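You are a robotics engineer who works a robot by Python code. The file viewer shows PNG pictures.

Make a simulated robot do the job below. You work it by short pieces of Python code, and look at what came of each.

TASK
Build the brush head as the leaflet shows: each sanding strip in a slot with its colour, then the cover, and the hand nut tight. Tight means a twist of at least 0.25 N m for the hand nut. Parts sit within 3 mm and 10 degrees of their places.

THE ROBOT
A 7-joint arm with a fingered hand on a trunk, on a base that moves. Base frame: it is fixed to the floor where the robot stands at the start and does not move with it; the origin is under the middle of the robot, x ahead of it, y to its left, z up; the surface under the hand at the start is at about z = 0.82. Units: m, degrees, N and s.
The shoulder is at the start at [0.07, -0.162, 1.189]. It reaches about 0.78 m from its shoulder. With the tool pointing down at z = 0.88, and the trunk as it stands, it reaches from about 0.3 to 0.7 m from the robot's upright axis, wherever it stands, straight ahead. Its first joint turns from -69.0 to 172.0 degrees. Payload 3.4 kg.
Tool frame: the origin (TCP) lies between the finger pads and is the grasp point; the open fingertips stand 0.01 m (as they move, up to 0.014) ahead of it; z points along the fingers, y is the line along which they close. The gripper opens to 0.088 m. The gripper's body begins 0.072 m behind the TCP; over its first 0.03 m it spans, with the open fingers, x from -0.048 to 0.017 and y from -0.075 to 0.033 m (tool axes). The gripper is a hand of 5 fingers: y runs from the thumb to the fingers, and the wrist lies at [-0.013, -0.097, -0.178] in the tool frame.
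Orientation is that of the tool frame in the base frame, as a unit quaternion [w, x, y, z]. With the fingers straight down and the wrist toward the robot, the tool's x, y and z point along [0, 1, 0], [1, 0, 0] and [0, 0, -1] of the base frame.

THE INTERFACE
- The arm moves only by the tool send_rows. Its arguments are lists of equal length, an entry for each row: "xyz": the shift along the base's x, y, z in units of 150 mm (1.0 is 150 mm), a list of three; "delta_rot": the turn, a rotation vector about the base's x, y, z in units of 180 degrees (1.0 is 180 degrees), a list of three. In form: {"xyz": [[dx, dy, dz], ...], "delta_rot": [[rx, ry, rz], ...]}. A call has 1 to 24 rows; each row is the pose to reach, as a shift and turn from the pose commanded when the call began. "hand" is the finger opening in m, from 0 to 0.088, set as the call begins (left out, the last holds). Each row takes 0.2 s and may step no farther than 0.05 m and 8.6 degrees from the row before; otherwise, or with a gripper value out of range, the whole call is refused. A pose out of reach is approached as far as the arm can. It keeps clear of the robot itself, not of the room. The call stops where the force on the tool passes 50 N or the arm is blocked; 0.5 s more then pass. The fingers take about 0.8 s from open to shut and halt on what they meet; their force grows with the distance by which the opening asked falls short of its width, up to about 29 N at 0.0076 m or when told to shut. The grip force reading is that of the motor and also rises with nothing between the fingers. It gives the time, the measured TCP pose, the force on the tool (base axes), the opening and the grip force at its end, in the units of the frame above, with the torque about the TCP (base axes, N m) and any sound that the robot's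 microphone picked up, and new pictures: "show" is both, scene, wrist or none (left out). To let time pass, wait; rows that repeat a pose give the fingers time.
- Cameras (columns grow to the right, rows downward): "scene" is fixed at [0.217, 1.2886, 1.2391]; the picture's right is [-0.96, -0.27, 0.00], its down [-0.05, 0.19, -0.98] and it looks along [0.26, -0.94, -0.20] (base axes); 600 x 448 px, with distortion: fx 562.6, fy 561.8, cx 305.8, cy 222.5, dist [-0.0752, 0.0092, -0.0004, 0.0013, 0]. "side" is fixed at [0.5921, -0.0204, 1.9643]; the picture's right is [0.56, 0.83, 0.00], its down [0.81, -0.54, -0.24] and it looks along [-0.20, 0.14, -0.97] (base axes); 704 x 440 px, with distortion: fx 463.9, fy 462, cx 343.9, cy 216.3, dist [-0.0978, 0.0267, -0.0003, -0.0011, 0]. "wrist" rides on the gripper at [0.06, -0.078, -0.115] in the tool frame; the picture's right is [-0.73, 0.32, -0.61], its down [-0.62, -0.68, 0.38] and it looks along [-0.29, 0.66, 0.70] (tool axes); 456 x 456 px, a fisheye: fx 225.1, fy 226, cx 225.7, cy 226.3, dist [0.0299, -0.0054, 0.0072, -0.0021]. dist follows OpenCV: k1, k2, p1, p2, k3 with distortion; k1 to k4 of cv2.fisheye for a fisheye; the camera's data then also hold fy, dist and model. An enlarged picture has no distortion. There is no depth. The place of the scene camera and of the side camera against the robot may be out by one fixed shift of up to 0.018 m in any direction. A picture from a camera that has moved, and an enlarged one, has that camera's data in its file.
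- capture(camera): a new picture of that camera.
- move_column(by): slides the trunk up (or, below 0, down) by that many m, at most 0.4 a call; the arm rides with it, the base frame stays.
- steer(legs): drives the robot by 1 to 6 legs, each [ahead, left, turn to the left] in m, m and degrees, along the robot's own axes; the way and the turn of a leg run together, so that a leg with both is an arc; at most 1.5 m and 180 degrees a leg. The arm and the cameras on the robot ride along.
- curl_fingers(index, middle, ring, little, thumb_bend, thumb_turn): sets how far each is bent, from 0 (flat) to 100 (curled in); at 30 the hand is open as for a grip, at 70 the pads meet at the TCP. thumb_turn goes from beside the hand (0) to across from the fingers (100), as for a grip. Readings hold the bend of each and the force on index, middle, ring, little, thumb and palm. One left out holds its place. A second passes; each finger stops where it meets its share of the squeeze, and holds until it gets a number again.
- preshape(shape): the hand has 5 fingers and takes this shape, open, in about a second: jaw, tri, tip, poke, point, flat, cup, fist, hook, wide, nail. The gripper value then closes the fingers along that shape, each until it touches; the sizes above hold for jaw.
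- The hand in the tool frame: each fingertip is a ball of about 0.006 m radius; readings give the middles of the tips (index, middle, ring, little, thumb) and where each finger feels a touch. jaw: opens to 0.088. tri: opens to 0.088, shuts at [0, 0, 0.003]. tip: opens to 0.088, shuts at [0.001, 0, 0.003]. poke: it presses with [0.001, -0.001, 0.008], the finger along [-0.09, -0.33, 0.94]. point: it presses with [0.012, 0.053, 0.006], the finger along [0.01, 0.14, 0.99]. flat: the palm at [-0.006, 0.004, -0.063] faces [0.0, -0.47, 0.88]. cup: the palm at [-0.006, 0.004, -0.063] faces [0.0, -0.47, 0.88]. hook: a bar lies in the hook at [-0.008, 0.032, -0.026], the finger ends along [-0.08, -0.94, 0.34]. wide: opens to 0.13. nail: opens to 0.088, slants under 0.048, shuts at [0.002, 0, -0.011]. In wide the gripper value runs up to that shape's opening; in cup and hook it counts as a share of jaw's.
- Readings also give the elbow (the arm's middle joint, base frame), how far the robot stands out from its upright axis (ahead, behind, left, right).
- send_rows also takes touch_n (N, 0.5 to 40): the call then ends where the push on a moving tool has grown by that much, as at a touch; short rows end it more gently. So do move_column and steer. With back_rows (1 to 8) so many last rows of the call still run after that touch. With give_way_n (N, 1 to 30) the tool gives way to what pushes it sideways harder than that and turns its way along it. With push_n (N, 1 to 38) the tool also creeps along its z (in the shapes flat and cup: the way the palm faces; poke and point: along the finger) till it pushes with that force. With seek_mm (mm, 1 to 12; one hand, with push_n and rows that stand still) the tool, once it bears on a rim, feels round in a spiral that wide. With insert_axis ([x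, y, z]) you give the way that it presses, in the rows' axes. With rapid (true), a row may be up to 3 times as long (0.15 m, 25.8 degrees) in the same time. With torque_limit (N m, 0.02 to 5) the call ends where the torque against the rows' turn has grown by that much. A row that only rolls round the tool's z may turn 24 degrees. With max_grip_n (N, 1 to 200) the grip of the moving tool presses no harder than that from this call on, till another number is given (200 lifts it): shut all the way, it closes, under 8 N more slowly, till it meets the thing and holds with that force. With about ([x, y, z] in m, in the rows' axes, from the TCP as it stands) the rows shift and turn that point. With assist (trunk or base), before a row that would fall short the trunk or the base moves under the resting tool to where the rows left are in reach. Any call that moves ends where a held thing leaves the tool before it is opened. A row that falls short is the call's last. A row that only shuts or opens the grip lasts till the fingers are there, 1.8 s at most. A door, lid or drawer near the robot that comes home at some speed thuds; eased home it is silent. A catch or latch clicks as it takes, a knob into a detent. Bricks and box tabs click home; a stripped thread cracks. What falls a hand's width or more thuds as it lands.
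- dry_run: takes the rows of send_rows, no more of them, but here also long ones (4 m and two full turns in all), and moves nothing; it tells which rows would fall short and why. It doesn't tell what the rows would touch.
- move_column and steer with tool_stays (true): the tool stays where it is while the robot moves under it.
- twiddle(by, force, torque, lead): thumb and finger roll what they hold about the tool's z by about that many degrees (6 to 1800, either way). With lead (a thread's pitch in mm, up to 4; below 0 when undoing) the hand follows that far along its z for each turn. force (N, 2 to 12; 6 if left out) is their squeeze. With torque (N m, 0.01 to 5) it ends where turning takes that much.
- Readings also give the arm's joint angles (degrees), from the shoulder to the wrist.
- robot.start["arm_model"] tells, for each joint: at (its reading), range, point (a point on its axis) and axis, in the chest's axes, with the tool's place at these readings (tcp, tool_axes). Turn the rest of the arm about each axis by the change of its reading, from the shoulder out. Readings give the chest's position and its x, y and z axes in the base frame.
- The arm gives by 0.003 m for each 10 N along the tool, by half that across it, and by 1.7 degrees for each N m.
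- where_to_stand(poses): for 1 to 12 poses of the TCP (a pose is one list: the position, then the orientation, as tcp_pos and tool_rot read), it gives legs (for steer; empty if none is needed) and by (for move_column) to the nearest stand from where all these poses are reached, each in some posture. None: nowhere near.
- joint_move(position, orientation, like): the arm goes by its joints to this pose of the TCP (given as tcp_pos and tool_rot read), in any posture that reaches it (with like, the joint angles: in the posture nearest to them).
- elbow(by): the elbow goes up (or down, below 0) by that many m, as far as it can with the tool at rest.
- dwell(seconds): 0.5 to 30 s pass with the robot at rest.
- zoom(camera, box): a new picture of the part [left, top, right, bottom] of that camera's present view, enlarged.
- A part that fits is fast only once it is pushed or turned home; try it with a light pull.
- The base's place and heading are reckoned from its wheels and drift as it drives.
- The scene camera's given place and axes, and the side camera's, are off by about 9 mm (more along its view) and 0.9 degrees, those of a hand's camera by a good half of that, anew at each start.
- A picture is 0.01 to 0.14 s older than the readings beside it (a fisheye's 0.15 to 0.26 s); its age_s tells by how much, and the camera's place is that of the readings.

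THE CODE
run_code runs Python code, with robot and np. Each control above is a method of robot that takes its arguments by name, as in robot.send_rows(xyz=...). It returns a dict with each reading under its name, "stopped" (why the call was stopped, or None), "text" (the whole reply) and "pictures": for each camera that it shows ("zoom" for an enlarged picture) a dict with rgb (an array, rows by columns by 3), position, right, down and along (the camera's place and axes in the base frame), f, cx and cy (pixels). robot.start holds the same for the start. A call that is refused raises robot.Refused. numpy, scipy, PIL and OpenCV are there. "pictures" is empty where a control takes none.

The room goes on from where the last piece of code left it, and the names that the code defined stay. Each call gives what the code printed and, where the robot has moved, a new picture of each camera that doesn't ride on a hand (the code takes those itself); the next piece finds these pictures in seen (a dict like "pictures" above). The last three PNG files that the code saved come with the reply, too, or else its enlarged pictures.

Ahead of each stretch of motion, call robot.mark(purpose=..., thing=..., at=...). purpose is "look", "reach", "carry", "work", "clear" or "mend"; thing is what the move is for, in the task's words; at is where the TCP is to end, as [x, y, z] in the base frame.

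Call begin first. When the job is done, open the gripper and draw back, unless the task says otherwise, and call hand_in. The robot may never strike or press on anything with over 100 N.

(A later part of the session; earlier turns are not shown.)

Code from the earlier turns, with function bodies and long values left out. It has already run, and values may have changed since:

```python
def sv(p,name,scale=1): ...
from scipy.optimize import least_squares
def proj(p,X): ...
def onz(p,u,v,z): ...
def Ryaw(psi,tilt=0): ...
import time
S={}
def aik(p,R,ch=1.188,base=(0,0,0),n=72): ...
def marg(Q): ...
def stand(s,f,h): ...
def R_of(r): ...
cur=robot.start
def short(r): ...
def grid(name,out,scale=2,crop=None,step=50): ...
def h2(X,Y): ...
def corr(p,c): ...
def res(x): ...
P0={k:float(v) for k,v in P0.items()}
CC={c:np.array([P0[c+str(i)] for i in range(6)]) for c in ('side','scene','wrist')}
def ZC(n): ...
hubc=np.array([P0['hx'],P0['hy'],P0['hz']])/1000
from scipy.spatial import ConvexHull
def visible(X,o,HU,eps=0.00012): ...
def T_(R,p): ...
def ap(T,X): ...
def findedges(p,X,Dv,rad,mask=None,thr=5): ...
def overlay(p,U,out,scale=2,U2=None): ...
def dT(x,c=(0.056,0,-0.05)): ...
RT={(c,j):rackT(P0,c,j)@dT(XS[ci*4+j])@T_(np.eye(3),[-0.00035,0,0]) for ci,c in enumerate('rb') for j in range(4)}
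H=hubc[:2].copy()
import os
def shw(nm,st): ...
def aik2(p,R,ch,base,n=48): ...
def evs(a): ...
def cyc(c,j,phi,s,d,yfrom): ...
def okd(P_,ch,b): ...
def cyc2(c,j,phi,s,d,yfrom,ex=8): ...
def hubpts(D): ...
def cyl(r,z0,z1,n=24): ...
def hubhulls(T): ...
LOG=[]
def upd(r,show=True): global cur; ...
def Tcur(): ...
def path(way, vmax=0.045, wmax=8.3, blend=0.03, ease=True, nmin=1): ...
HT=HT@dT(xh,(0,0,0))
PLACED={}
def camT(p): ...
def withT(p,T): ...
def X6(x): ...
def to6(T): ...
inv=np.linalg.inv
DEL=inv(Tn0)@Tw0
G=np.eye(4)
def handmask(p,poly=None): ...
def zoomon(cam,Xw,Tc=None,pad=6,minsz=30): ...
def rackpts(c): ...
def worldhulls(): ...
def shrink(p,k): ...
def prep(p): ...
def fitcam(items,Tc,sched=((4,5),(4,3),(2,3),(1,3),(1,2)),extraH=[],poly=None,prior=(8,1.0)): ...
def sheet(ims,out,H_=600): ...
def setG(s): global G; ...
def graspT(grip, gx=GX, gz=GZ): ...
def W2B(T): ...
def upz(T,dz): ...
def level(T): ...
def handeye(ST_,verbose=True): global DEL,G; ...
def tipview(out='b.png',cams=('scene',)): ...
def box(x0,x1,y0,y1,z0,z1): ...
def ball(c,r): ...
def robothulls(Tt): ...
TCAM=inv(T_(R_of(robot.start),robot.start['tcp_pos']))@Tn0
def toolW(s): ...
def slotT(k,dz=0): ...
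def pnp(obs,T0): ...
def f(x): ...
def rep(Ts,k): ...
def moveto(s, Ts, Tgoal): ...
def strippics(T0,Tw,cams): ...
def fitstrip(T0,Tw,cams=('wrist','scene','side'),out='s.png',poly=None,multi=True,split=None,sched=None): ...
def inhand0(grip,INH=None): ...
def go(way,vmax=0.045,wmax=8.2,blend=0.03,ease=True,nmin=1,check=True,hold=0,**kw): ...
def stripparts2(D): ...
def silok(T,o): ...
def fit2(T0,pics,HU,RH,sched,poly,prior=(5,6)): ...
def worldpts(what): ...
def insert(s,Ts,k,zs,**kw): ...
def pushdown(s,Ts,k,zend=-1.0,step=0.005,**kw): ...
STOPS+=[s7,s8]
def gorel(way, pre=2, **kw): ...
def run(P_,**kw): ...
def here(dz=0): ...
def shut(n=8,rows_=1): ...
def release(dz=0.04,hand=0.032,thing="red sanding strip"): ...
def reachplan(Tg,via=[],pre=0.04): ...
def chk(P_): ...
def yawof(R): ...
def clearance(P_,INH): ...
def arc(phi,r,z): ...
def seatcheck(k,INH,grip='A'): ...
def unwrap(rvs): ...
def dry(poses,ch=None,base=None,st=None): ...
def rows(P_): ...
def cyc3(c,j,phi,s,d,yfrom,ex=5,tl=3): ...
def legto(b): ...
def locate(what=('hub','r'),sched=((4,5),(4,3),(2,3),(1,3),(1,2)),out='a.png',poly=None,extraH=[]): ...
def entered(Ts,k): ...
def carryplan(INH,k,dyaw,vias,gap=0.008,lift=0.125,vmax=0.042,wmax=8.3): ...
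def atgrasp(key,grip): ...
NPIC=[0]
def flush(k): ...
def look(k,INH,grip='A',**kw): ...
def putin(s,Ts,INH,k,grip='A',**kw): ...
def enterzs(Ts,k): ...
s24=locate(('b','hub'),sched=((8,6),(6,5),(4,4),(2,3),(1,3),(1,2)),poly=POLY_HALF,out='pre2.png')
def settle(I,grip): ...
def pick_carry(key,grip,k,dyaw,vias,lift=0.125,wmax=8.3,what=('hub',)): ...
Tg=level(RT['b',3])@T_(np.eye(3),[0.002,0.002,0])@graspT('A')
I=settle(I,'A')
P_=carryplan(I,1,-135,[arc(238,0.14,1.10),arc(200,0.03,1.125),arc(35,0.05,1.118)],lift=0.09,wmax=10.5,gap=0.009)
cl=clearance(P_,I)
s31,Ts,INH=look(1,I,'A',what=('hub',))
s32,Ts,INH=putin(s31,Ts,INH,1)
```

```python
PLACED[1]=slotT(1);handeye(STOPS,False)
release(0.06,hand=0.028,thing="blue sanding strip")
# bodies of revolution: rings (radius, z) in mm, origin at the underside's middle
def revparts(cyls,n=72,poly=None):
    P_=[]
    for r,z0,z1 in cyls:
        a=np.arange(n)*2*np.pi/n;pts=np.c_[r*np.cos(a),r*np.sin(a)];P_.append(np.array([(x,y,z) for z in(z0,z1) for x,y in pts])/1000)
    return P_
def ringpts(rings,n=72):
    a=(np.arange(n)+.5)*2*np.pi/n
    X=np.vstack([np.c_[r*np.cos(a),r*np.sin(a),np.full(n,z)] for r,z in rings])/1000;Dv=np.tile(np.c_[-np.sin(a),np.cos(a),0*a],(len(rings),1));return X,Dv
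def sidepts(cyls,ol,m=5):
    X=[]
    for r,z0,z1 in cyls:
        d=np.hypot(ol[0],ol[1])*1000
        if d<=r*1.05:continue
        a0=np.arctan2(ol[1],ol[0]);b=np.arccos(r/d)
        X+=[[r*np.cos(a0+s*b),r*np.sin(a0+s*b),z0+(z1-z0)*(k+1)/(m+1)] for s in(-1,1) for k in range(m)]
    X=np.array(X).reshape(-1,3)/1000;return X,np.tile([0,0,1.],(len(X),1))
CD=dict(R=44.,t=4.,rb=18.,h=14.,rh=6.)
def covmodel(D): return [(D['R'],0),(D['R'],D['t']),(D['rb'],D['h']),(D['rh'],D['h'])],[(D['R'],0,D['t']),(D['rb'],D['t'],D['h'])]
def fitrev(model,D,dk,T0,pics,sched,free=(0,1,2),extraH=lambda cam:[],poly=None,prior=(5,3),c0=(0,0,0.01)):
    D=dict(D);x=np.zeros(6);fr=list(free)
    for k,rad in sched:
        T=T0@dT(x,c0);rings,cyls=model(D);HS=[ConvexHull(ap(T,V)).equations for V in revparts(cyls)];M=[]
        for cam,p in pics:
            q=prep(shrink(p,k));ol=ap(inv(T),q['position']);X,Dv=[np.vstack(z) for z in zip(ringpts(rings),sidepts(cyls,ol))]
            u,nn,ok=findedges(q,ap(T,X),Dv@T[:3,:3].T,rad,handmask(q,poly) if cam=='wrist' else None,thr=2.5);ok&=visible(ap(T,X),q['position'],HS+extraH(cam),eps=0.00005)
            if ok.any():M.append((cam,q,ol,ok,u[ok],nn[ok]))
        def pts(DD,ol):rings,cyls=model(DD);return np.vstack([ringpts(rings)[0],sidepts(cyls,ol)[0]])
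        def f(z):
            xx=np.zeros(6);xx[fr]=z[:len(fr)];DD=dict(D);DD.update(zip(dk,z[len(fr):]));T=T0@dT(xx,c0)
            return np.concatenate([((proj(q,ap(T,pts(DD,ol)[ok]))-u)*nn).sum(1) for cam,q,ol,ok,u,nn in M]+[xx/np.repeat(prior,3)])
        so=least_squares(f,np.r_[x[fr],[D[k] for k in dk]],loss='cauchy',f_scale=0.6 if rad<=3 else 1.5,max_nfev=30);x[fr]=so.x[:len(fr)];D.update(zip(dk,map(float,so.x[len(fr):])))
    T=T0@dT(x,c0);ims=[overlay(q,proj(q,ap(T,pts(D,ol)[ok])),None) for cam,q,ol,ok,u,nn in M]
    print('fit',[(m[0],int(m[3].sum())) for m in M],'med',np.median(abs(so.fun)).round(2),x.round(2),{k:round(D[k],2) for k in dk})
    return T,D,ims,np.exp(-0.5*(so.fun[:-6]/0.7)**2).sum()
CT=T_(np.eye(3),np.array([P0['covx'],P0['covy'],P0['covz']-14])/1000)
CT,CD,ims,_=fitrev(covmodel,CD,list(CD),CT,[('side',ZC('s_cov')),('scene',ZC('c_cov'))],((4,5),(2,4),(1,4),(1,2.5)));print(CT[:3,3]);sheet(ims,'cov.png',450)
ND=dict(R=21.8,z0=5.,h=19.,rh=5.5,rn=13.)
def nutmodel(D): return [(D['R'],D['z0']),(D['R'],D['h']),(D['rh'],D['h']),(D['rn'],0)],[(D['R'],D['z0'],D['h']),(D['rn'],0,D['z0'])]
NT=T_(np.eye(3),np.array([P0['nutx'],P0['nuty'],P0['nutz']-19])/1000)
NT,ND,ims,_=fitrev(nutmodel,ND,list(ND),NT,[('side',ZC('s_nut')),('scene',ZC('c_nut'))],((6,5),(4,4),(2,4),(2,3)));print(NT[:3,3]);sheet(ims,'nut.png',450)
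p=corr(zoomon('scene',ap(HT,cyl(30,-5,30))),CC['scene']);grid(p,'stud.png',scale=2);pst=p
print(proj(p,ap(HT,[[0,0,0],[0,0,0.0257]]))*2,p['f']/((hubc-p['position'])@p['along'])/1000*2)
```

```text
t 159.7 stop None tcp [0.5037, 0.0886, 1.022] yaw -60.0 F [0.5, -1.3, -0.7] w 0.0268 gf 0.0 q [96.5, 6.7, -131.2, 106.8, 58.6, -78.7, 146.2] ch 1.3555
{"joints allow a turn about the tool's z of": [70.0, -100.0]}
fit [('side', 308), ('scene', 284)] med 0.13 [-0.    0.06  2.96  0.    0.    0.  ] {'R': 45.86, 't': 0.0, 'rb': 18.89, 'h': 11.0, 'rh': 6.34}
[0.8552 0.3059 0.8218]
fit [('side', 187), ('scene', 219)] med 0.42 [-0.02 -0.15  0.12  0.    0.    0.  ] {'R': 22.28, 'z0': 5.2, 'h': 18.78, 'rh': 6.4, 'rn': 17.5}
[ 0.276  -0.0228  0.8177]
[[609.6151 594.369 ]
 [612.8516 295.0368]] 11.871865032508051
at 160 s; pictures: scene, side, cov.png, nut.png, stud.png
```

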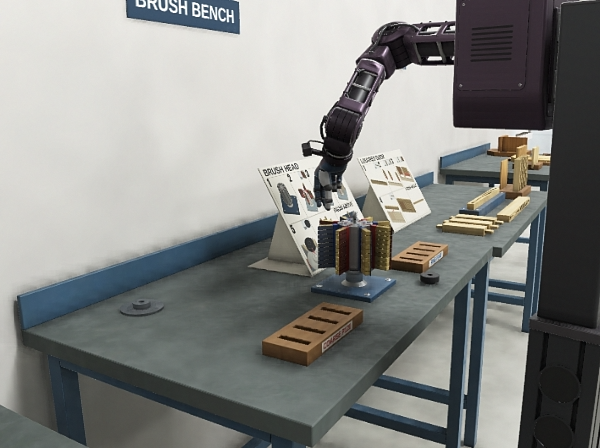

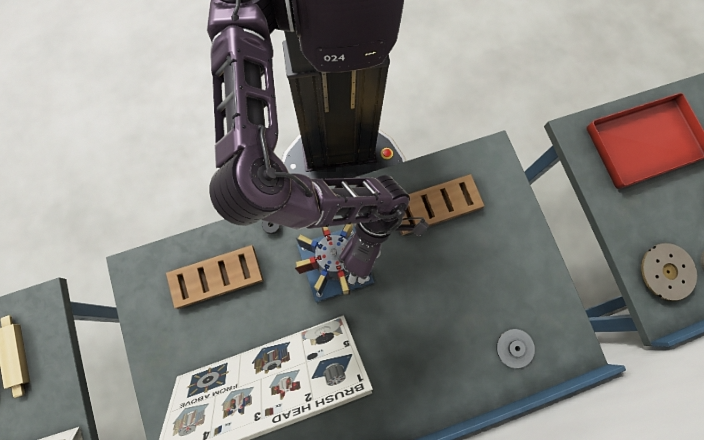

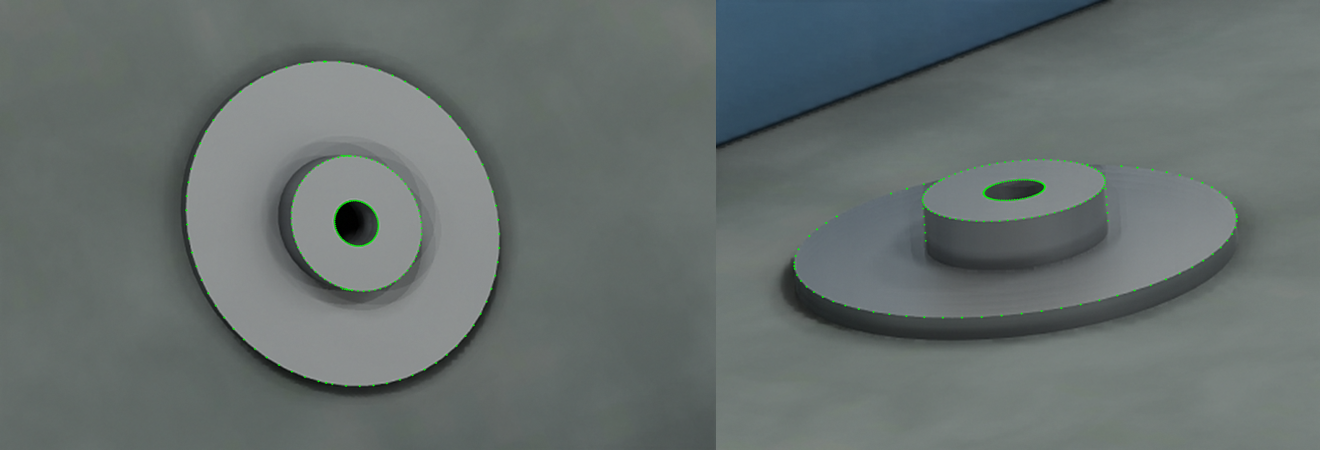

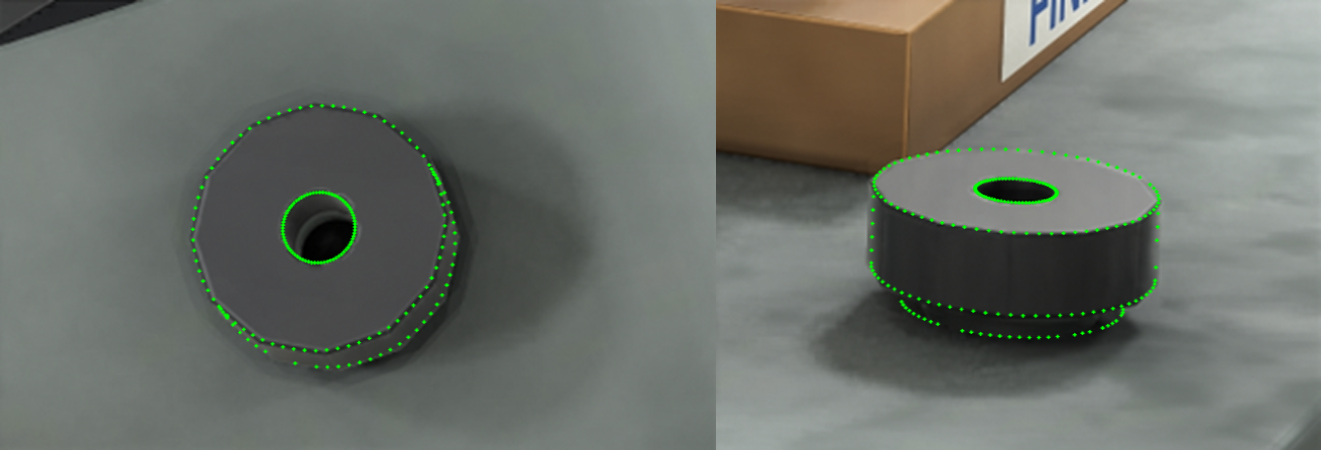

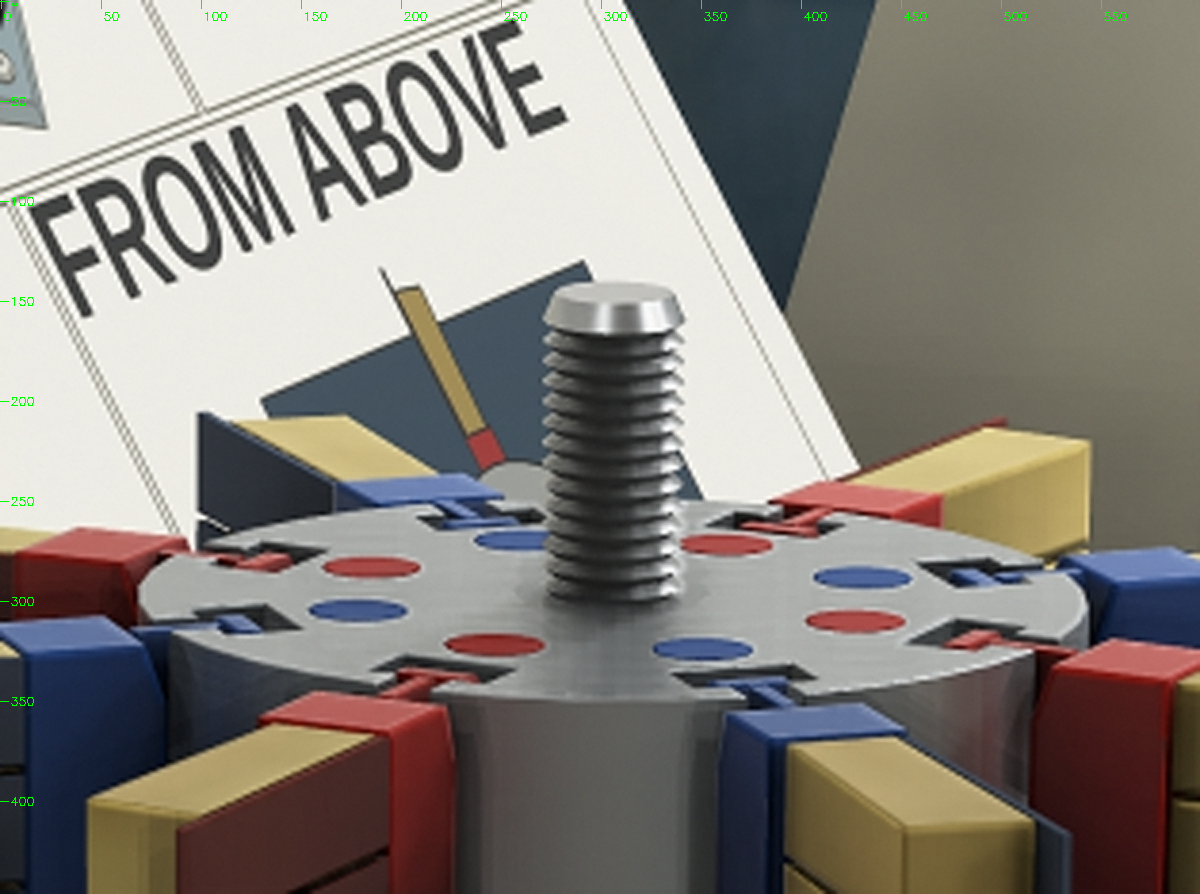

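```python
CD=dict(R=45.86,t=5.0,rb=18.89,h=16.0,rh=6.34);CT=T_(np.eye(3),[0.8552,0.3059,0.8168])
def nat(p,R,ch,b):
    Q=aik(p,R,ch,b,36)
    if not len(Q):return -99
    m=np.minimum(marg(Q),Q[:,3]-20);k=(Q[:,5]<0)&(Q[:,2]<0)&(Q[:,1]<88)
    return m[k].max() if k.any() else -99
pc_=np.array([0.855,0.306,0.832]);ph_=np.r_[H,1.0];pn_=np.array([0.276,-0.023,0.832]);L=[];Y=np.arange(-60,181,15);t=time.time()
for s in(0.3,0.37,0.44,0.5):
  for f in(0.08,0.12,0.15):
    for h in(-10,5,20,35):
      for ch in(1.2,1.26,1.32):
        b=stand(s,f,h);mc=np.array([nat(pc_,Ryaw(y),ch,b) for y in Y[:10]])
        if mc.max()<5:continue
        mh=np.array([nat(ph_,Ryaw(y),ch,b) for y in Y]);mn=np.array([nat(pn_,Ryaw(y),ch,b) for y in Y])
        L.append((round(min(mc.max(),mh.max(),mn.max())),(s,f,h,ch),'cov',round(mc.max()),Y[mc.argmax()],'hub',round(mh.max()),Y[mh>4].tolist()[::max(1,(mh>4).sum()-1)],'nut',round(mn.max()),Y[mn.argmax()]))
L.sort(key=lambda a:-a[0]);[print(l) for l in L[:16]];print(time.time()-t)
```

```text
(11, (0.44, 0.15, -10, 1.32), 'cov', 18, np.int64(0), 'hub', 11, [120, 150], 'nut', 22, np.int64(120))
(10, (0.37, 0.15, -10, 1.26), 'cov', 19, np.int64(15), 'hub', 10, [105, 165], 'nut', 23, np.int64(150))
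(5, (0.3, 0.15, -10, 1.2), 'cov', 6, np.int64(15), 'hub', 10, [120, 180], 'nut', 5, np.int64(150))
(4, (0.3, 0.15, 5, 1.26), 'cov', 24, np.int64(15), 'hub', 4, [150, 165], 'nut', 20, np.int64(30))
(1, (0.3, 0.15, 20, 1.32), 'cov', 29, np.int64(15), 'hub', 1, [], 'nut', 36, np.int64(105))
(1, (0.37, 0.15, 5, 1.32), 'cov', 25, np.int64(15), 'hub', 1, [], 'nut', 34, np.int64(150))
(-1, (0.3, 0.12, 20, 1.32), 'cov', 12, np.int64(15), 'hub', -1, [], 'nut', 34, np.int64(90))
(-1, (0.3, 0.15, 5, 1.2), 'cov', 37, np.int64(30), 'hub', 1, [], 'nut', -1, np.int64(0))
(-2, (0.5, 0.12, -10, 1.32), 'cov', 12, np.int64(0), 'hub', -2, [], 'nut', 20, np.int64(75))
(-3, (0.44, 0.12, -10, 1.26), 'cov', 23, np.int64(0), 'hub', -3, [], 'nut', 12, np.int64(180))
(-4, (0.5, 0.08, -10, 1.26), 'cov', 8, np.int64(0), 'hub', -4, [], 'nut', 16, np.int64(105))
(-5, (0.5, 0.15, -10, 1.32), 'cov', 31, np.int64(0), 'hub', -5, [], 'nut', 17, np.int64(90))
(-8, (0.3, 0.12, 5, 1.2), 'cov', 25, np.int64(15), 'hub', 0, [], 'nut', -8, np.int64(-30))
(-8, (0.37, 0.12, -10, 1.2), 'cov', 19, np.int64(15), 'hub', 3, [], 'nut', -8, np.int64(180))
(-8, (0.37, 0.12, 5, 1.26), 'cov', 31, np.int64(0), 'hub', -8, [], 'nut', 10, np.int64(0))
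(-13, (0.37, 0.15, 5, 1.26), 'cov', 42, np.int64(15), 'hub', -13, [], 'nut', 14, np.int64(15))
8.962488412857056
at 160 s; pictures: none, as the robot has not moved
```

```python
for ch in(1.22,1.27,1.32,1.355):
    L=[]
    for s in(0.3,0.35,0.4,0.45):
      for f in(0.03,0.06,0.09):
        for h in(0,15,30,45):
            b=stand(s,f,h);mc=np.array([nat(pc_,Ryaw(y),ch,b) for y in Y[2:9]])
            if mc.max()>=12:L.append((round(np.hypot(b[0]-0.098,b[1]-0.305)+0.004*(h+25),3),(s,f,h),round(mc.max()),int(Y[2:9][mc.argmax()])))
    print(ch,sorted(L)[:4])
Y2=np.arange(-90,211,15)
for ch in(1.25,1.3,1.355):
    L=[]
    for s in(0.15,0.25,0.35):
      for f in(-0.12,-0.06,0):
        for h in(-15,0,15,30):
            b=stand(s,f,h);mh=np.array([nat(ph_,Ryaw(y),ch,b) for y in Y2]);mn=np.array([nat(pn_,Ryaw(y),ch,b) for y in Y2])
            L.append((int((mh>8).sum()),(s,f,h),Y2[mh>8].tolist()[::max(1,(mh>8).sum()-1)],round(mh.max()),'nut',round(mn.max()),Y2[mn>12].tolist()[::max(1,(mn>12).sum()-1)]))
    print(ch);[print('  ',l) for l in sorted(L,reverse=True)[:6]]
```

```text
1.22 [(np.float64(0.21), (0.4, 0.09, 0), 26, 0), (np.float64(0.215), (0.35, 0.06, 15), 22, 0), (np.float64(0.238), (0.45, 0.06, 0), 20, 0), (np.float64(0.239), (0.3, 0.09, 15), 23, 15)]
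1.27 [(np.float64(0.242), (0.35, 0.09, 15), 24, 0), (np.float64(0.251), (0.45, 0.09, 0), 24, 0), (np.float64(0.252), (0.4, 0.06, 15), 21, 0), (np.float64(0.27), (0.3, 0.06, 30), 15, 0)]
1.32 [(np.float64(0.27), (0.4, 0.09, 15), 19, 0), (np.float64(0.299), (0.3, 0.09, 30), 12, 0), (np.float64(0.302), (0.35, 0.09, 30), 28, 0), (np.float64(0.311), (0.45, 0.09, 15), 29, 0)]
1.355 [(np.float64(0.311), (0.45, 0.09, 15), 13, 0), (np.float64(0.33), (0.4, 0.09, 30), 25, 0), (np.float64(0.358), (0.45, 0.06, 30), 16, -15), (np.float64(0.359), (0.3, 0.09, 45), 17, 0)]
1.25
   (15, (0.15, 0, -15), [-75, 135], 37, 'nut', 29, [45, 180])
   (13, (0.15, -0.06, -15), [-60, 120], 39, 'nut', 37, [0, 165])
   (12, (0.25, -0.06, -15), [-45, 120], 40, 'nut', 38, [-15, 165])
   (12, (0.15, -0.06, 0), [-30, 135], 38, 'nut', 34, [30, 180])
   (12, (0.15, -0.12, 0), [-45, 120], 39, 'nut', 41, [0, 165])
   (12, (0.15, -0.12, -15), [-60, 105], 40, 'nut', 41, [0, 150])
1.3
   (14, (0.15, 0, -15), [-45, 150], 38, 'nut', 38, [-45, 180])
   (13, (0.15, -0.06, -15), [-60, 120], 40, 'nut', 42, [-45, 180])
   (12, (0.35, 0, -15), [-30, 135], 33, 'nut', 46, [-45, 165])
   (12, (0.25, 0, -15), [-15, 150], 34, 'nut', 40, [-60, 180])
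   (12, (0.25, -0.06, -15), [-45, 120], 42, 'nut', 46, [-45, 165])
   (12, (0.25, -0.12, -15), [-60, 105], 44, 'nut', 52, [-30, 135])
1.355
   (13, (0.25, 0, 0), [0, 180], 36, 'nut', 47, [-60, 210])
   (13, (0.25, 0, -15), [-15, 165], 40, 'nut', 49, [-60, 180])
   (13, (0.15, 0, 0), [0, 180], 38, 'nut', 44, [-45, 195])
   (12, (0.35, 0, 0), [-15, 150], 37, 'nut', 38, [-60, 210])
   (12, (0.35, 0, -15), [-30, 135], 38, 'nut', 53, [-60, 195])
   (12, (0.35, -0.06, -15), [-45, 120], 47, 'nut', 57, [-60, 150])
at 160 s; pictures: none, as the robot has not moved
```

```python
b3=stand(0.36,0.09,18);print(b3,legto(b3))
print(short(dry([(np.array([0.855,0.306,0.89]),Ryaw(3)),(np.array([0.855,0.306,0.828]),Ryaw(3))],1.295,b3)))
robot.mark(purpose="reach",thing="cover",at=[0.853,0.306,0.831])
upd(robot.steer(legs=[legto(b3)]));print(cur['robot x, y, heading']);STAND=3
Tg=T_(Ryaw(3),CT[:3,3]+[0,0,0.014])
P_=path([W2B(upz(Tg,0.115))],0.045,8.2,0);run(chk(P_),hand=0.058)
upd(robot.move_column(by=-0.06));print(cur['fingertips'])
sv(robot.capture(camera='wrist')['pictures']['wrist'],'c.png',2)
```

```text
(np.float64(0.1818044656487361), np.float64(0.32349209614792374), 18) [0.08449535710471968, 0.02390599372267513, 43.1]
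every row is in reach
t 162.2 stop None tcp [0.6271, 0.4442, 1.022] yaw -16.7 F [0.3, 0.4, -0.6] w 0.0268 gf 0.0 q [96.5, 6.6, -131.2, 106.7, 58.6, -78.7, 146.2] ch 1.3562
[0.1818, 0.3269, 18.1]
t 165.0 stop None tcp [0.8511, 0.3064, 0.9483] yaw 2.8 F [-0.1, -1.0, 0.0] w 0.0601 gf 0.1 q [78.2, 30.5, -121.5, 62.7, 48.7, -35.8, 84.9] ch 1.3552
{"joints allow a turn about the tool's z of": [60.0, -20.0]}
t 166.4 stop None tcp [0.8514, 0.3063, 0.8882] yaw 2.8 F [-0.2, 0.0, -0.5] w 0.0601 gf 0.0 q [78.1, 30.3, -121.5, 62.4, 48.8, -35.6, 84.9] ch 1.2956
[[0.0067, 0.0353, 0.0032], [-0.007, 0.0346, 0.0029], [-0.0216, -0.0054, -0.0473], [-0.031, -0.0071, -0.0522], [-0.0006, -0.0374, 0.0032]]
at 166 s; pictures: scene, side, c.png
```

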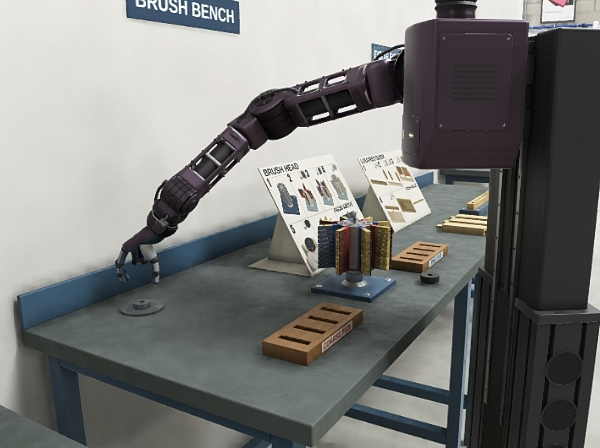

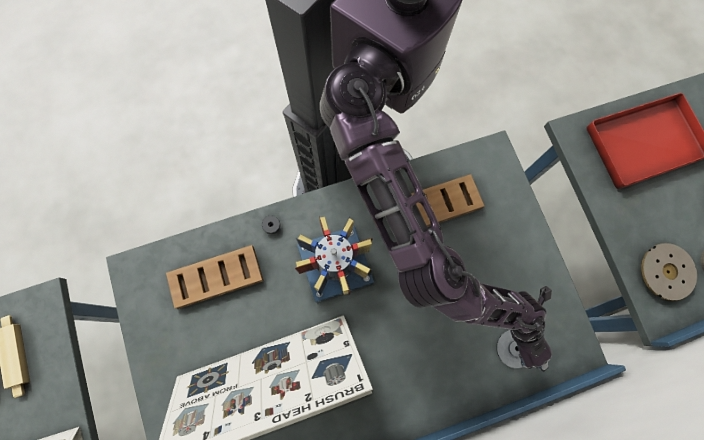

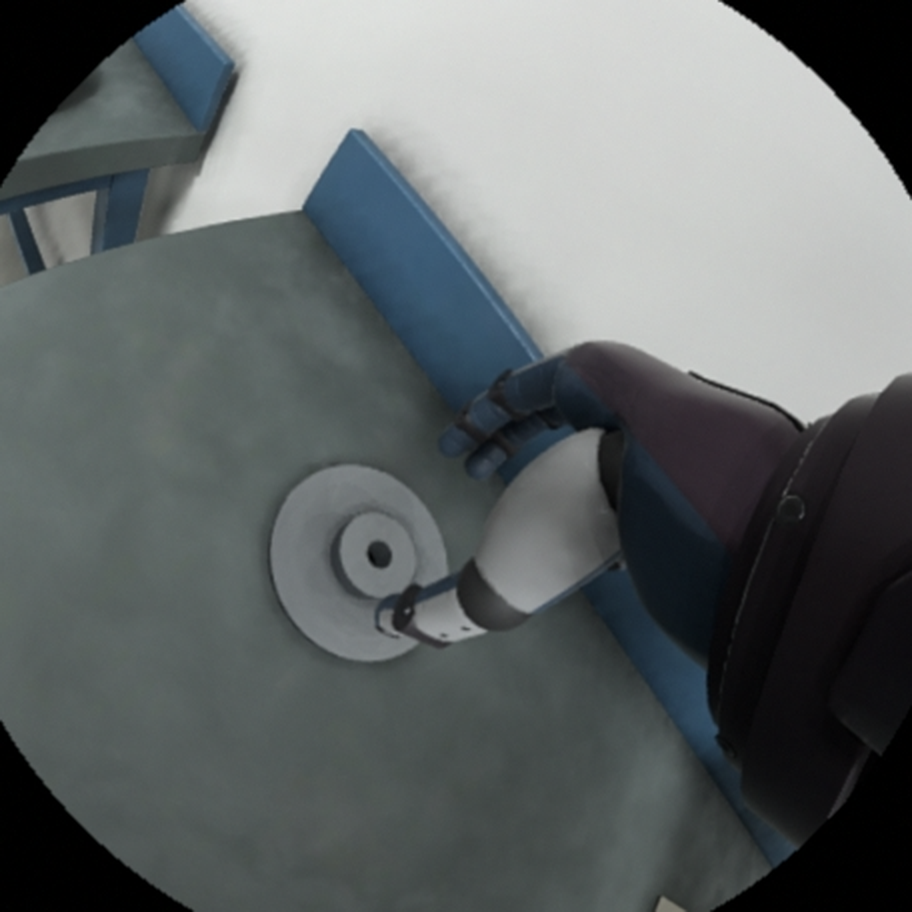

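```python
def covmodel(D): return [(D['R'],D['t']),(D['rb'],D['h']),(D['rh'],D['h'])],[(D['R'],0,D['t']),(D['rb'],D['t'],D['h'])]
POLY_W=np.array([(368,620),(385,590),(455,565),(478,520),(490,482),(455,478),(432,442),(470,395),(510,362),(580,335),(700,365),(820,410),(912,360),(912,912),(800,860),(710,745),(685,645),(620,575),(522,634),(440,652),(385,645)])/2
wf=robot.capture(camera='wrist')['pictures']['wrist'];Tn=camT(wf);Tw=G@Tn@DEL
c=onz(withT(wf,Tw),*h2(379,554),0.8328);print(c)
T0=T_(np.eye(3),c-[0,0,0.016]);p=withT(zoomon('wrist',ap(T0,cyl(48,0,16)),Tw),Tw)
T1,_,ims,_=fitrev(covmodel,CD,[],T0,[('wrist',p)],((4,5),(2,4),(1,4),(1,2.5)),poly=POLY_W);print(T1[:3,3],CT[:3,3]);sheet(ims,'cov2.png',500)
Tg=T_(Ryaw(3),T1[:3,3]+[0,0,0.014]);print(W2B(Tg)[0])
```

```text
[0.8557 0.3048 0.8328]
fit [('wrist', 206)] med 0.12 [ 0.43 -0.97 -0.9   0.    0.    0.  ] {}
[0.8561 0.3038 0.8159] [0.8552 0.3059 0.8168]
[0.8529 0.301  0.8296]
at 166 s; pictures: cov2.png
```

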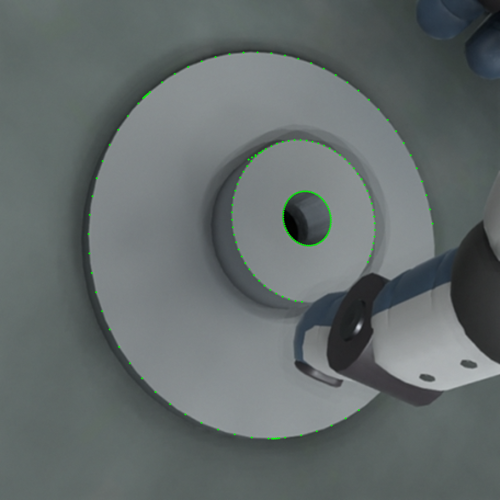

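```python
run(chk([W2B(upz(Tg,z)) for z in(0.048,0.03,0.017,0.011)]))
r=run([W2B(upz(Tg,z)) for z in(0.008,0.005,0.003,0.001,-0.001,-0.003)],touch_n=2.0);print(cur['finger forces'],cur.get('touch'),cur['fingertips'])
tipview('tips.png');
```

```text
t 167.5 stop None tcp [0.8513, 0.3003, 0.839] yaw 2.6 F [0.3, -0.5, 0.4] w 0.0601 gf 0.0 q [70.3, 25.8, -120.3, 49.7, 49.8, -29.2, 81.9] ch 1.2956
{"joints allow a turn about the tool's z of": [40.0, -10.0]}
t 169.4 stop stopped in row 6: the force on the tool changed by as much as was asked; the commanded pose now lies on the row's line, as far along as the tool got tcp [0.8545, 0.3015, 0.8293] yaw 2.6 F [-0.3, 0.8, 0.2] w 0.0601 gf 0.1 q [68.4, 23.8, -119.9, 44.9, 52.1, -27.3, 79.3] ch 1.2956
{'touch': [None, [-0.011, 0.0347, 0.0099], None, None, None], "joints allow a turn about the tool's z of": [40.0, -10.0], 'stopped in row 6': "the force on the tool changed by as much as was asked; the commanded pose now lies on the row's line, as far along as the tool got"}
[0.0, 0.3, 0.0, 0.0, 0.1, 0.1] [None, [-0.011, 0.0347, 0.0099], None, None, None] [[0.0067, 0.0353, 0.0032], [-0.007, 0.0346, 0.0029], [-0.0216, -0.0054, -0.0473], [-0.031, -0.0071, -0.0522], [-0.0006, -0.0374, 0.0032]]
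at 169 s; pictures: scene, side, tips.png
```

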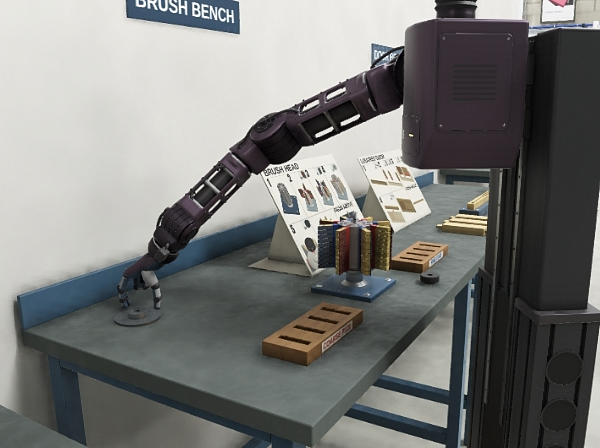

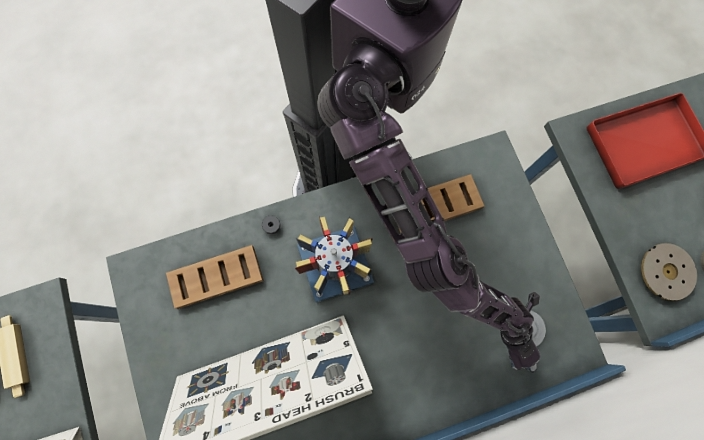

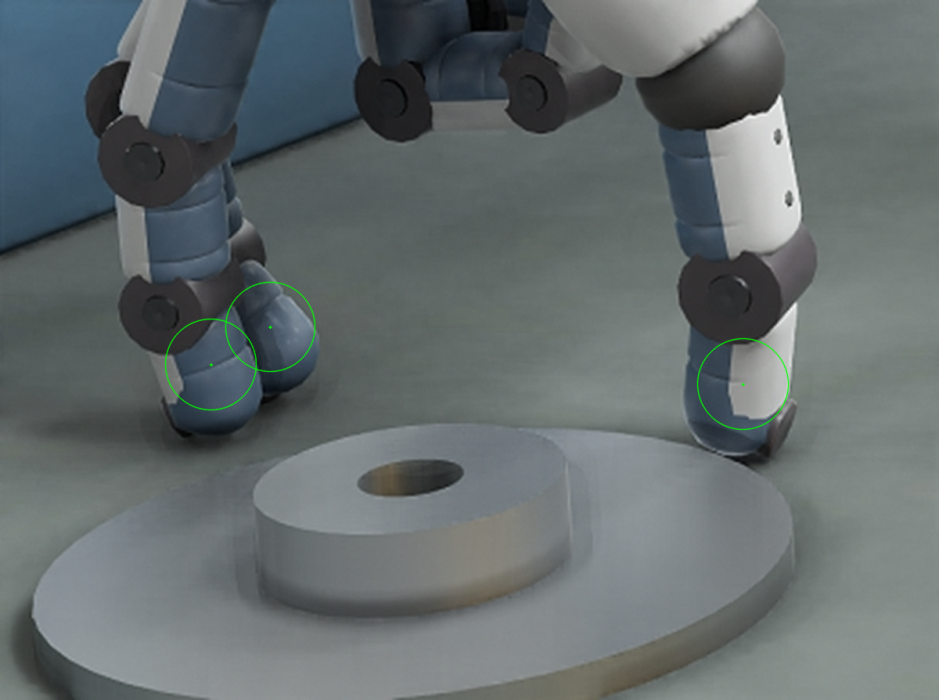

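```python
wf=robot.capture(camera='wrist')['pictures']['wrist'];sv(wf,'w1.png',1.6)
pc=corr(robot.zoom(camera='scene',box=[95,262,185,335])['pictures']['zoom'],CC['scene']);grid(pc,'w2.png',scale=2)
ps=corr(robot.zoom(camera='side',box=[480,290,580,380])['pictures']['zoom'],CC['side']);grid(ps,'w3.png',scale=1)
for l in LOG[-3:]:print({k:l[k] for k in('time_s','tcp_pos','contact_force','wrist_torque','finger forces')},[k for k in l if 'sound' in k or 'heard' in k])
print(cur['text'][:400])
```

```text
{'time_s': 166.4, 'tcp_pos': [0.8514, 0.3063, 0.8882], 'contact_force': [-0.2, 0.0, -0.5], 'wrist_torque': [0.0, 0.03, -0.02], 'finger forces': [0.0, 0.0, 0.0, 0.0, 0.0, 0.1]} []
{'time_s': 167.5, 'tcp_pos': [0.8513, 0.3003, 0.839], 'contact_force': [0.3, -0.5, 0.4], 'wrist_torque': [0.02, -0.02, -0.02], 'finger forces': [0.1, 0.0, 0.0, 0.0, 0.0, 0.1]} []
{'time_s': 169.4, 'tcp_pos': [0.8545, 0.3015, 0.8293], 'contact_force': [-0.3, 0.8, 0.2], 'wrist_torque': [0.05, -0.01, -0.02], 'finger forces': [0.0, 0.3, 0.0, 0.0, 0.1, 0.1]} []
time_s: 169.4
tcp_pos: [0.8545, 0.3015, 0.8293]
tool_rot: [0.0, 0.691, 0.723, 0.0]
contact_force: [-0.3, 0.8, 0.2]
wrist_torque: [0.05, -0.01, -0.02]
gripper_width: 0.0601
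grip_force: 0.1
shape: tri
bend: [43.0, 44.0, 95.0, 96.0, 43.0, 99.0]
finger forces: [0.0, 0.3, 0.0, 0.0, 0.1, 0.1]
fingertips: [[0.0067, 0.0353, 0.0032], [-0.007, 0.0346, 0.0029], [-0.0216, -0.0054, -0.0473], [-0.031, -0.0071,
at 169 s; pictures: w1.png, w2.png, w3.png
```

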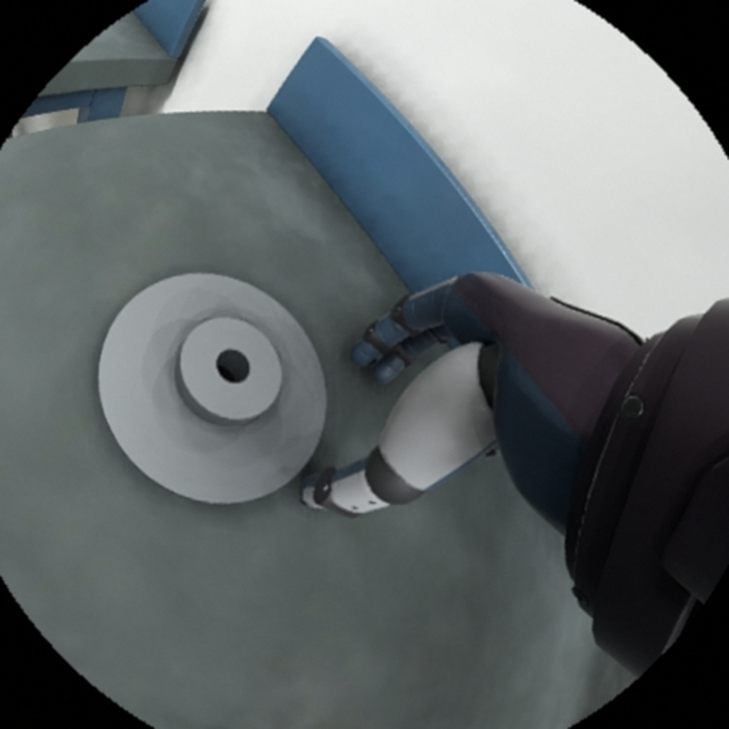

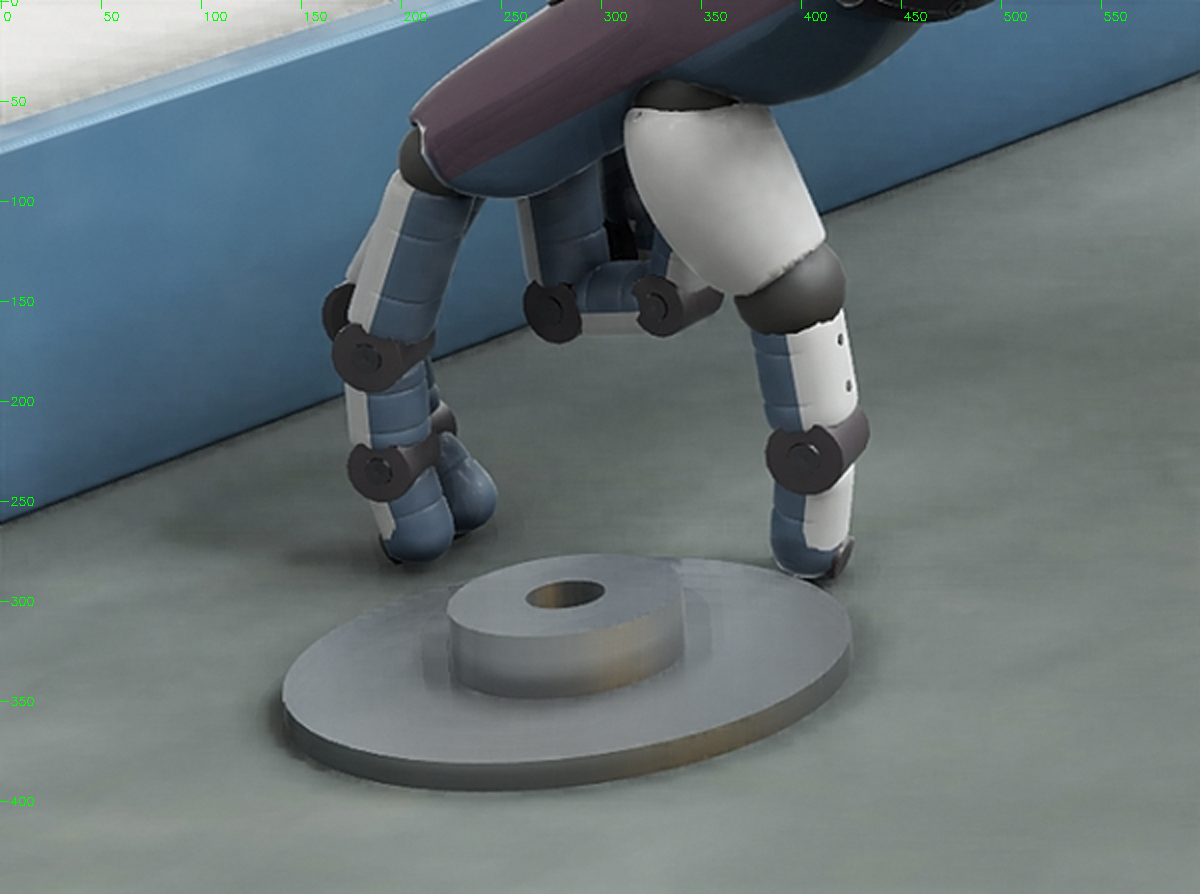

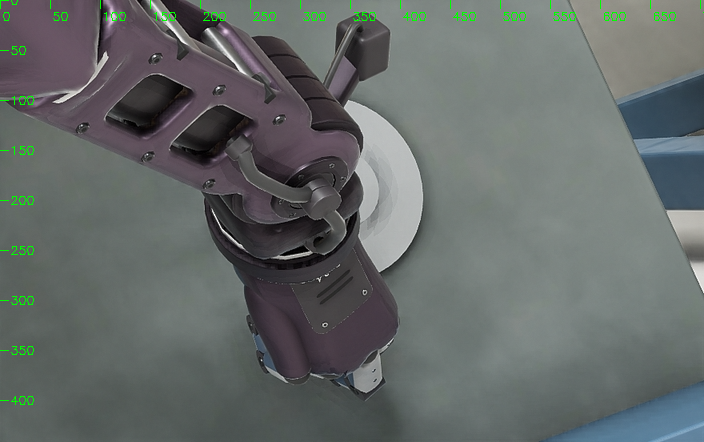

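```python
ZTAB=cur['tcp_pos'][2]
Tn=camT(wf);Tw=G@Tn@DEL
c=onz(withT(wf,Tw),233/1.6,366/1.6,0.8328);T0=T_(np.eye(3),c-[0,0,0.016]);p=withT(zoomon('wrist',ap(T0,cyl(48,0,16)),Tw),Tw)
T1,_,ims,_=fitrev(covmodel,CD,[],T0,[('wrist',p)],((4,5),(2,4),(1,4),(1,2.5)),poly=POLY_W);print(T1[:3,3])
T2,_,ims2,_=fitrev(covmodel,CD,[],T0,[('scene',pc),('side',ps)],((4,5),(2,4),(1,4),(1,2.5)),extraH=lambda cam:robothulls(G@Tcur()));print(T2[:3,3])
pg=ap(inv(G),T1[:3,3]);pg[2]=ZTAB+0.0072;R=R_of(cur);p0=np.array(cur['tcp_pos']);print(pg,p0)
robot.mark(purpose="mend",thing="cover",at=pg.tolist())
P_=[(p0+[0,0,0.010],R),(p0+(pg-p0)*[.2,.2,0]+[0,0,0.021],R),(p0+(pg-p0)*[.6,.6,0]+[0,0,0.024],R),(pg+[0,0,0.014],R),(pg+[0,0,0.007],R),(pg+[0,0,0.002],R),(pg,R),(pg,R)]
run(chk(P_));print(cur['finger forces'])
wf=robot.capture(camera='wrist')['pictures']['wrist'];Tw=G@camT(wf)@DEL;p=withT(zoomon('wrist',ap(T1,cyl(48,0,16)),Tw),Tw)
T3,_,ims,_=fitrev(covmodel,CD,[],T1,[('wrist',p)],((6,5),(4,5),(2,4),(1,4),(1,2.5)),poly=POLY_W);print('cover in tool',ap(inv(G@Tcur()),T3[:3,3])*1000)
tipview('tips2.png');sheet(ims,'cov3.png',450)
```

```text
fit [('wrist', 236)] med 0.09 [ 0.12 -0.16 -0.1   0.    0.    0.  ] {}
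[0.837  0.3554 0.8167]
fit [('scene', 217), ('side', 15)] med 0.1 [-2.14  1.35 -0.02  0.    0.    0.  ] {}
[0.8347 0.3569 0.8168]
[0.8339 0.3526 0.8365] [0.8545 0.3015 0.8293]
t 171.2 stop None tcp [0.8326, 0.3539, 0.8383] yaw 2.6 F [1.1, 0.0, -0.1] w 0.0601 gf 0.1 q [69.2, 21.6, -116.8, 52.5, 44.2, -36.2, 87.4] ch 1.2956
{"joints allow a turn about the tool's z of": [40.0, -20.0]}
[0.1, 0.1, 0.1, 0.0, 0.0, 0.1]
fit [('wrist', 180)] med 0.08 [-1.54 -0.   -0.63  0.    0.    0.  ] {}
cover in tool [-1.295  -0.2436 22.5196]
at 171 s; pictures: scene, side, tips2.png, cov3.png
```

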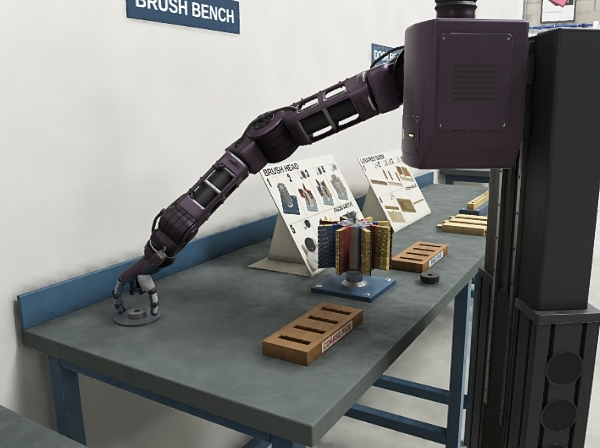

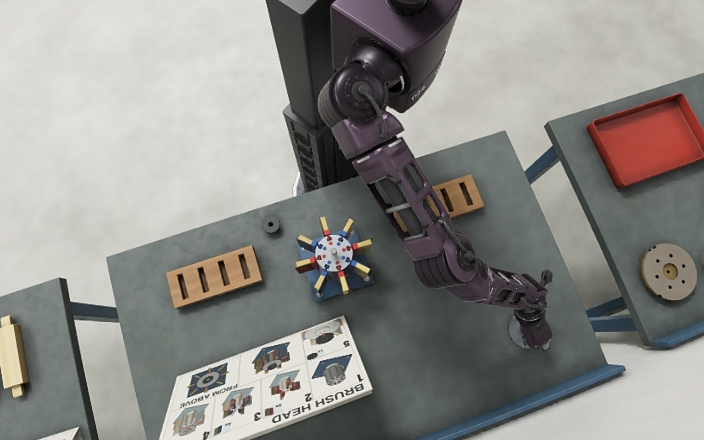

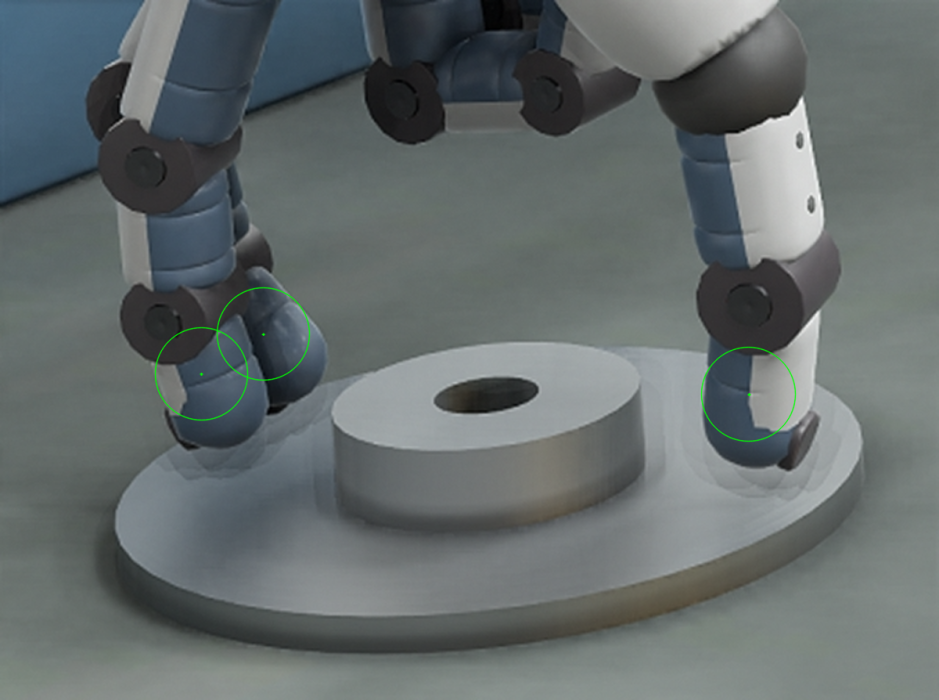

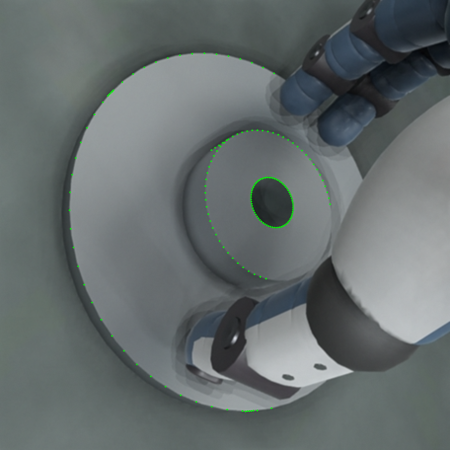

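```python
robot.mark(purpose="reach",thing="cover",at=(np.array(cur['tcp_pos'])-[0,0,0.0026]).tolist())
pg=ap(Tcur(),[-0.0011,0,0.0026]);R=R_of(cur)
run([(pg,R)]*5,hand=0.0,max_grip_n=10);print(cur['finger forces'],cur['fingertips'])
POLY_C=np.array([(380,590),(395,555),(460,545),(478,510),(490,495),(455,497),(420,462),(450,412),(505,365),(580,335),(700,365),(820,410),(912,360),(912,912),(800,860),(710,745),(685,645),(620,575),(515,625),(440,628),(390,615)])/2
def fitheld(model,D,T0,Tw,cams=('wrist','scene','side'),sched=((6,5),(4,5),(2,4),(1,4),(1,2.5)),free=(0,1,2,3,4),poly=None,tag='held',dk=[]):
    Tt=Tw@inv(DEL)@inv(TCAM);RH=robothulls(Tt)[2:];rings,cyls=model(D);V=np.vstack(revparts(cyls,16));pics=[]
    ft=np.array(cur['fingertips'])
    for i in(0,1,4):RH.append(ConvexHull(ap(Tt,np.vstack([ball(ft[i]+[0,0,0.002],0.007),ball(ft[i]+[0,np.sign(ft[i][1])*0.012,-0.035],0.011)]))).equations)
    for cam in cams:
        if cam!='wrist' and visible(ap(T0,V),corr(S[cam],CC[cam])['position'],RH).mean()<0.15:continue
        p=zoomon(cam,ap(T0,V),Tw,pad=8 if cam=='wrist' else 3);pics.append((cam,withT(p,Tw) if cam=='wrist' else corr(p,CC[cam])))
    T,D,ims,sc_=fitrev(model,D,dk,T0,pics,sched,free=free,extraH=lambda cam:[] if cam=='wrist' else RH+hubhulls(HT),poly=POLY_C if poly is None else poly)
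    NPIC[0]+=1;sheet(ims,f'{tag}{NPIC[0]}.png',450);return T
wf=robot.capture(camera='wrist')['pictures']['wrist'];Tw=G@camT(wf)@DEL
T3=fitheld(covmodel,CD,T3,Tw,cams=('wrist',));CIN=inv(G@Tcur())@T3;print(CIN[:3,3]*1000,CIN[:3,2]);tipview('tips3.png')
```

```text
t 172.7 stop None tcp [0.8322, 0.3515, 0.8353] yaw 2.6 F [-0.1, -0.3, 0.2] w 0.0305 gf 10.0 q [68.9, 21.5, -116.7, 51.8, 44.2, -35.7, 87.2] ch 1.2956
{'mean force': [0.35, -0.01, -0.13], 'touch': [[0.006, 0.0173, 0.0046], [-0.0061, 0.0159, 0.0033], None, None, [0.0003, -0.0187, 0.0029]], "joints allow a turn about the tool's z of": [40.0, -20.0]}
[1.3, 0.8, 0.1, 0.0, 2.1, 0.1] [[0.0071, 0.0212, 0.0041], [-0.0083, 0.0197, 0.0033], [-0.0216, -0.0054, -0.0473], [-0.031, -0.0071, -0.0522], [0.0002, -0.0241, 0.0028]]
fit [('wrist', 160)] med 0.1 [-2.84 -0.47  0.63  0.01 -0.16  0.  ] {}
[ 0.7564 -2.574  18.8946] [ 0.0015 -0.0042 -1.    ]
at 173 s; pictures: scene, side, held17.png, tips3.png
```

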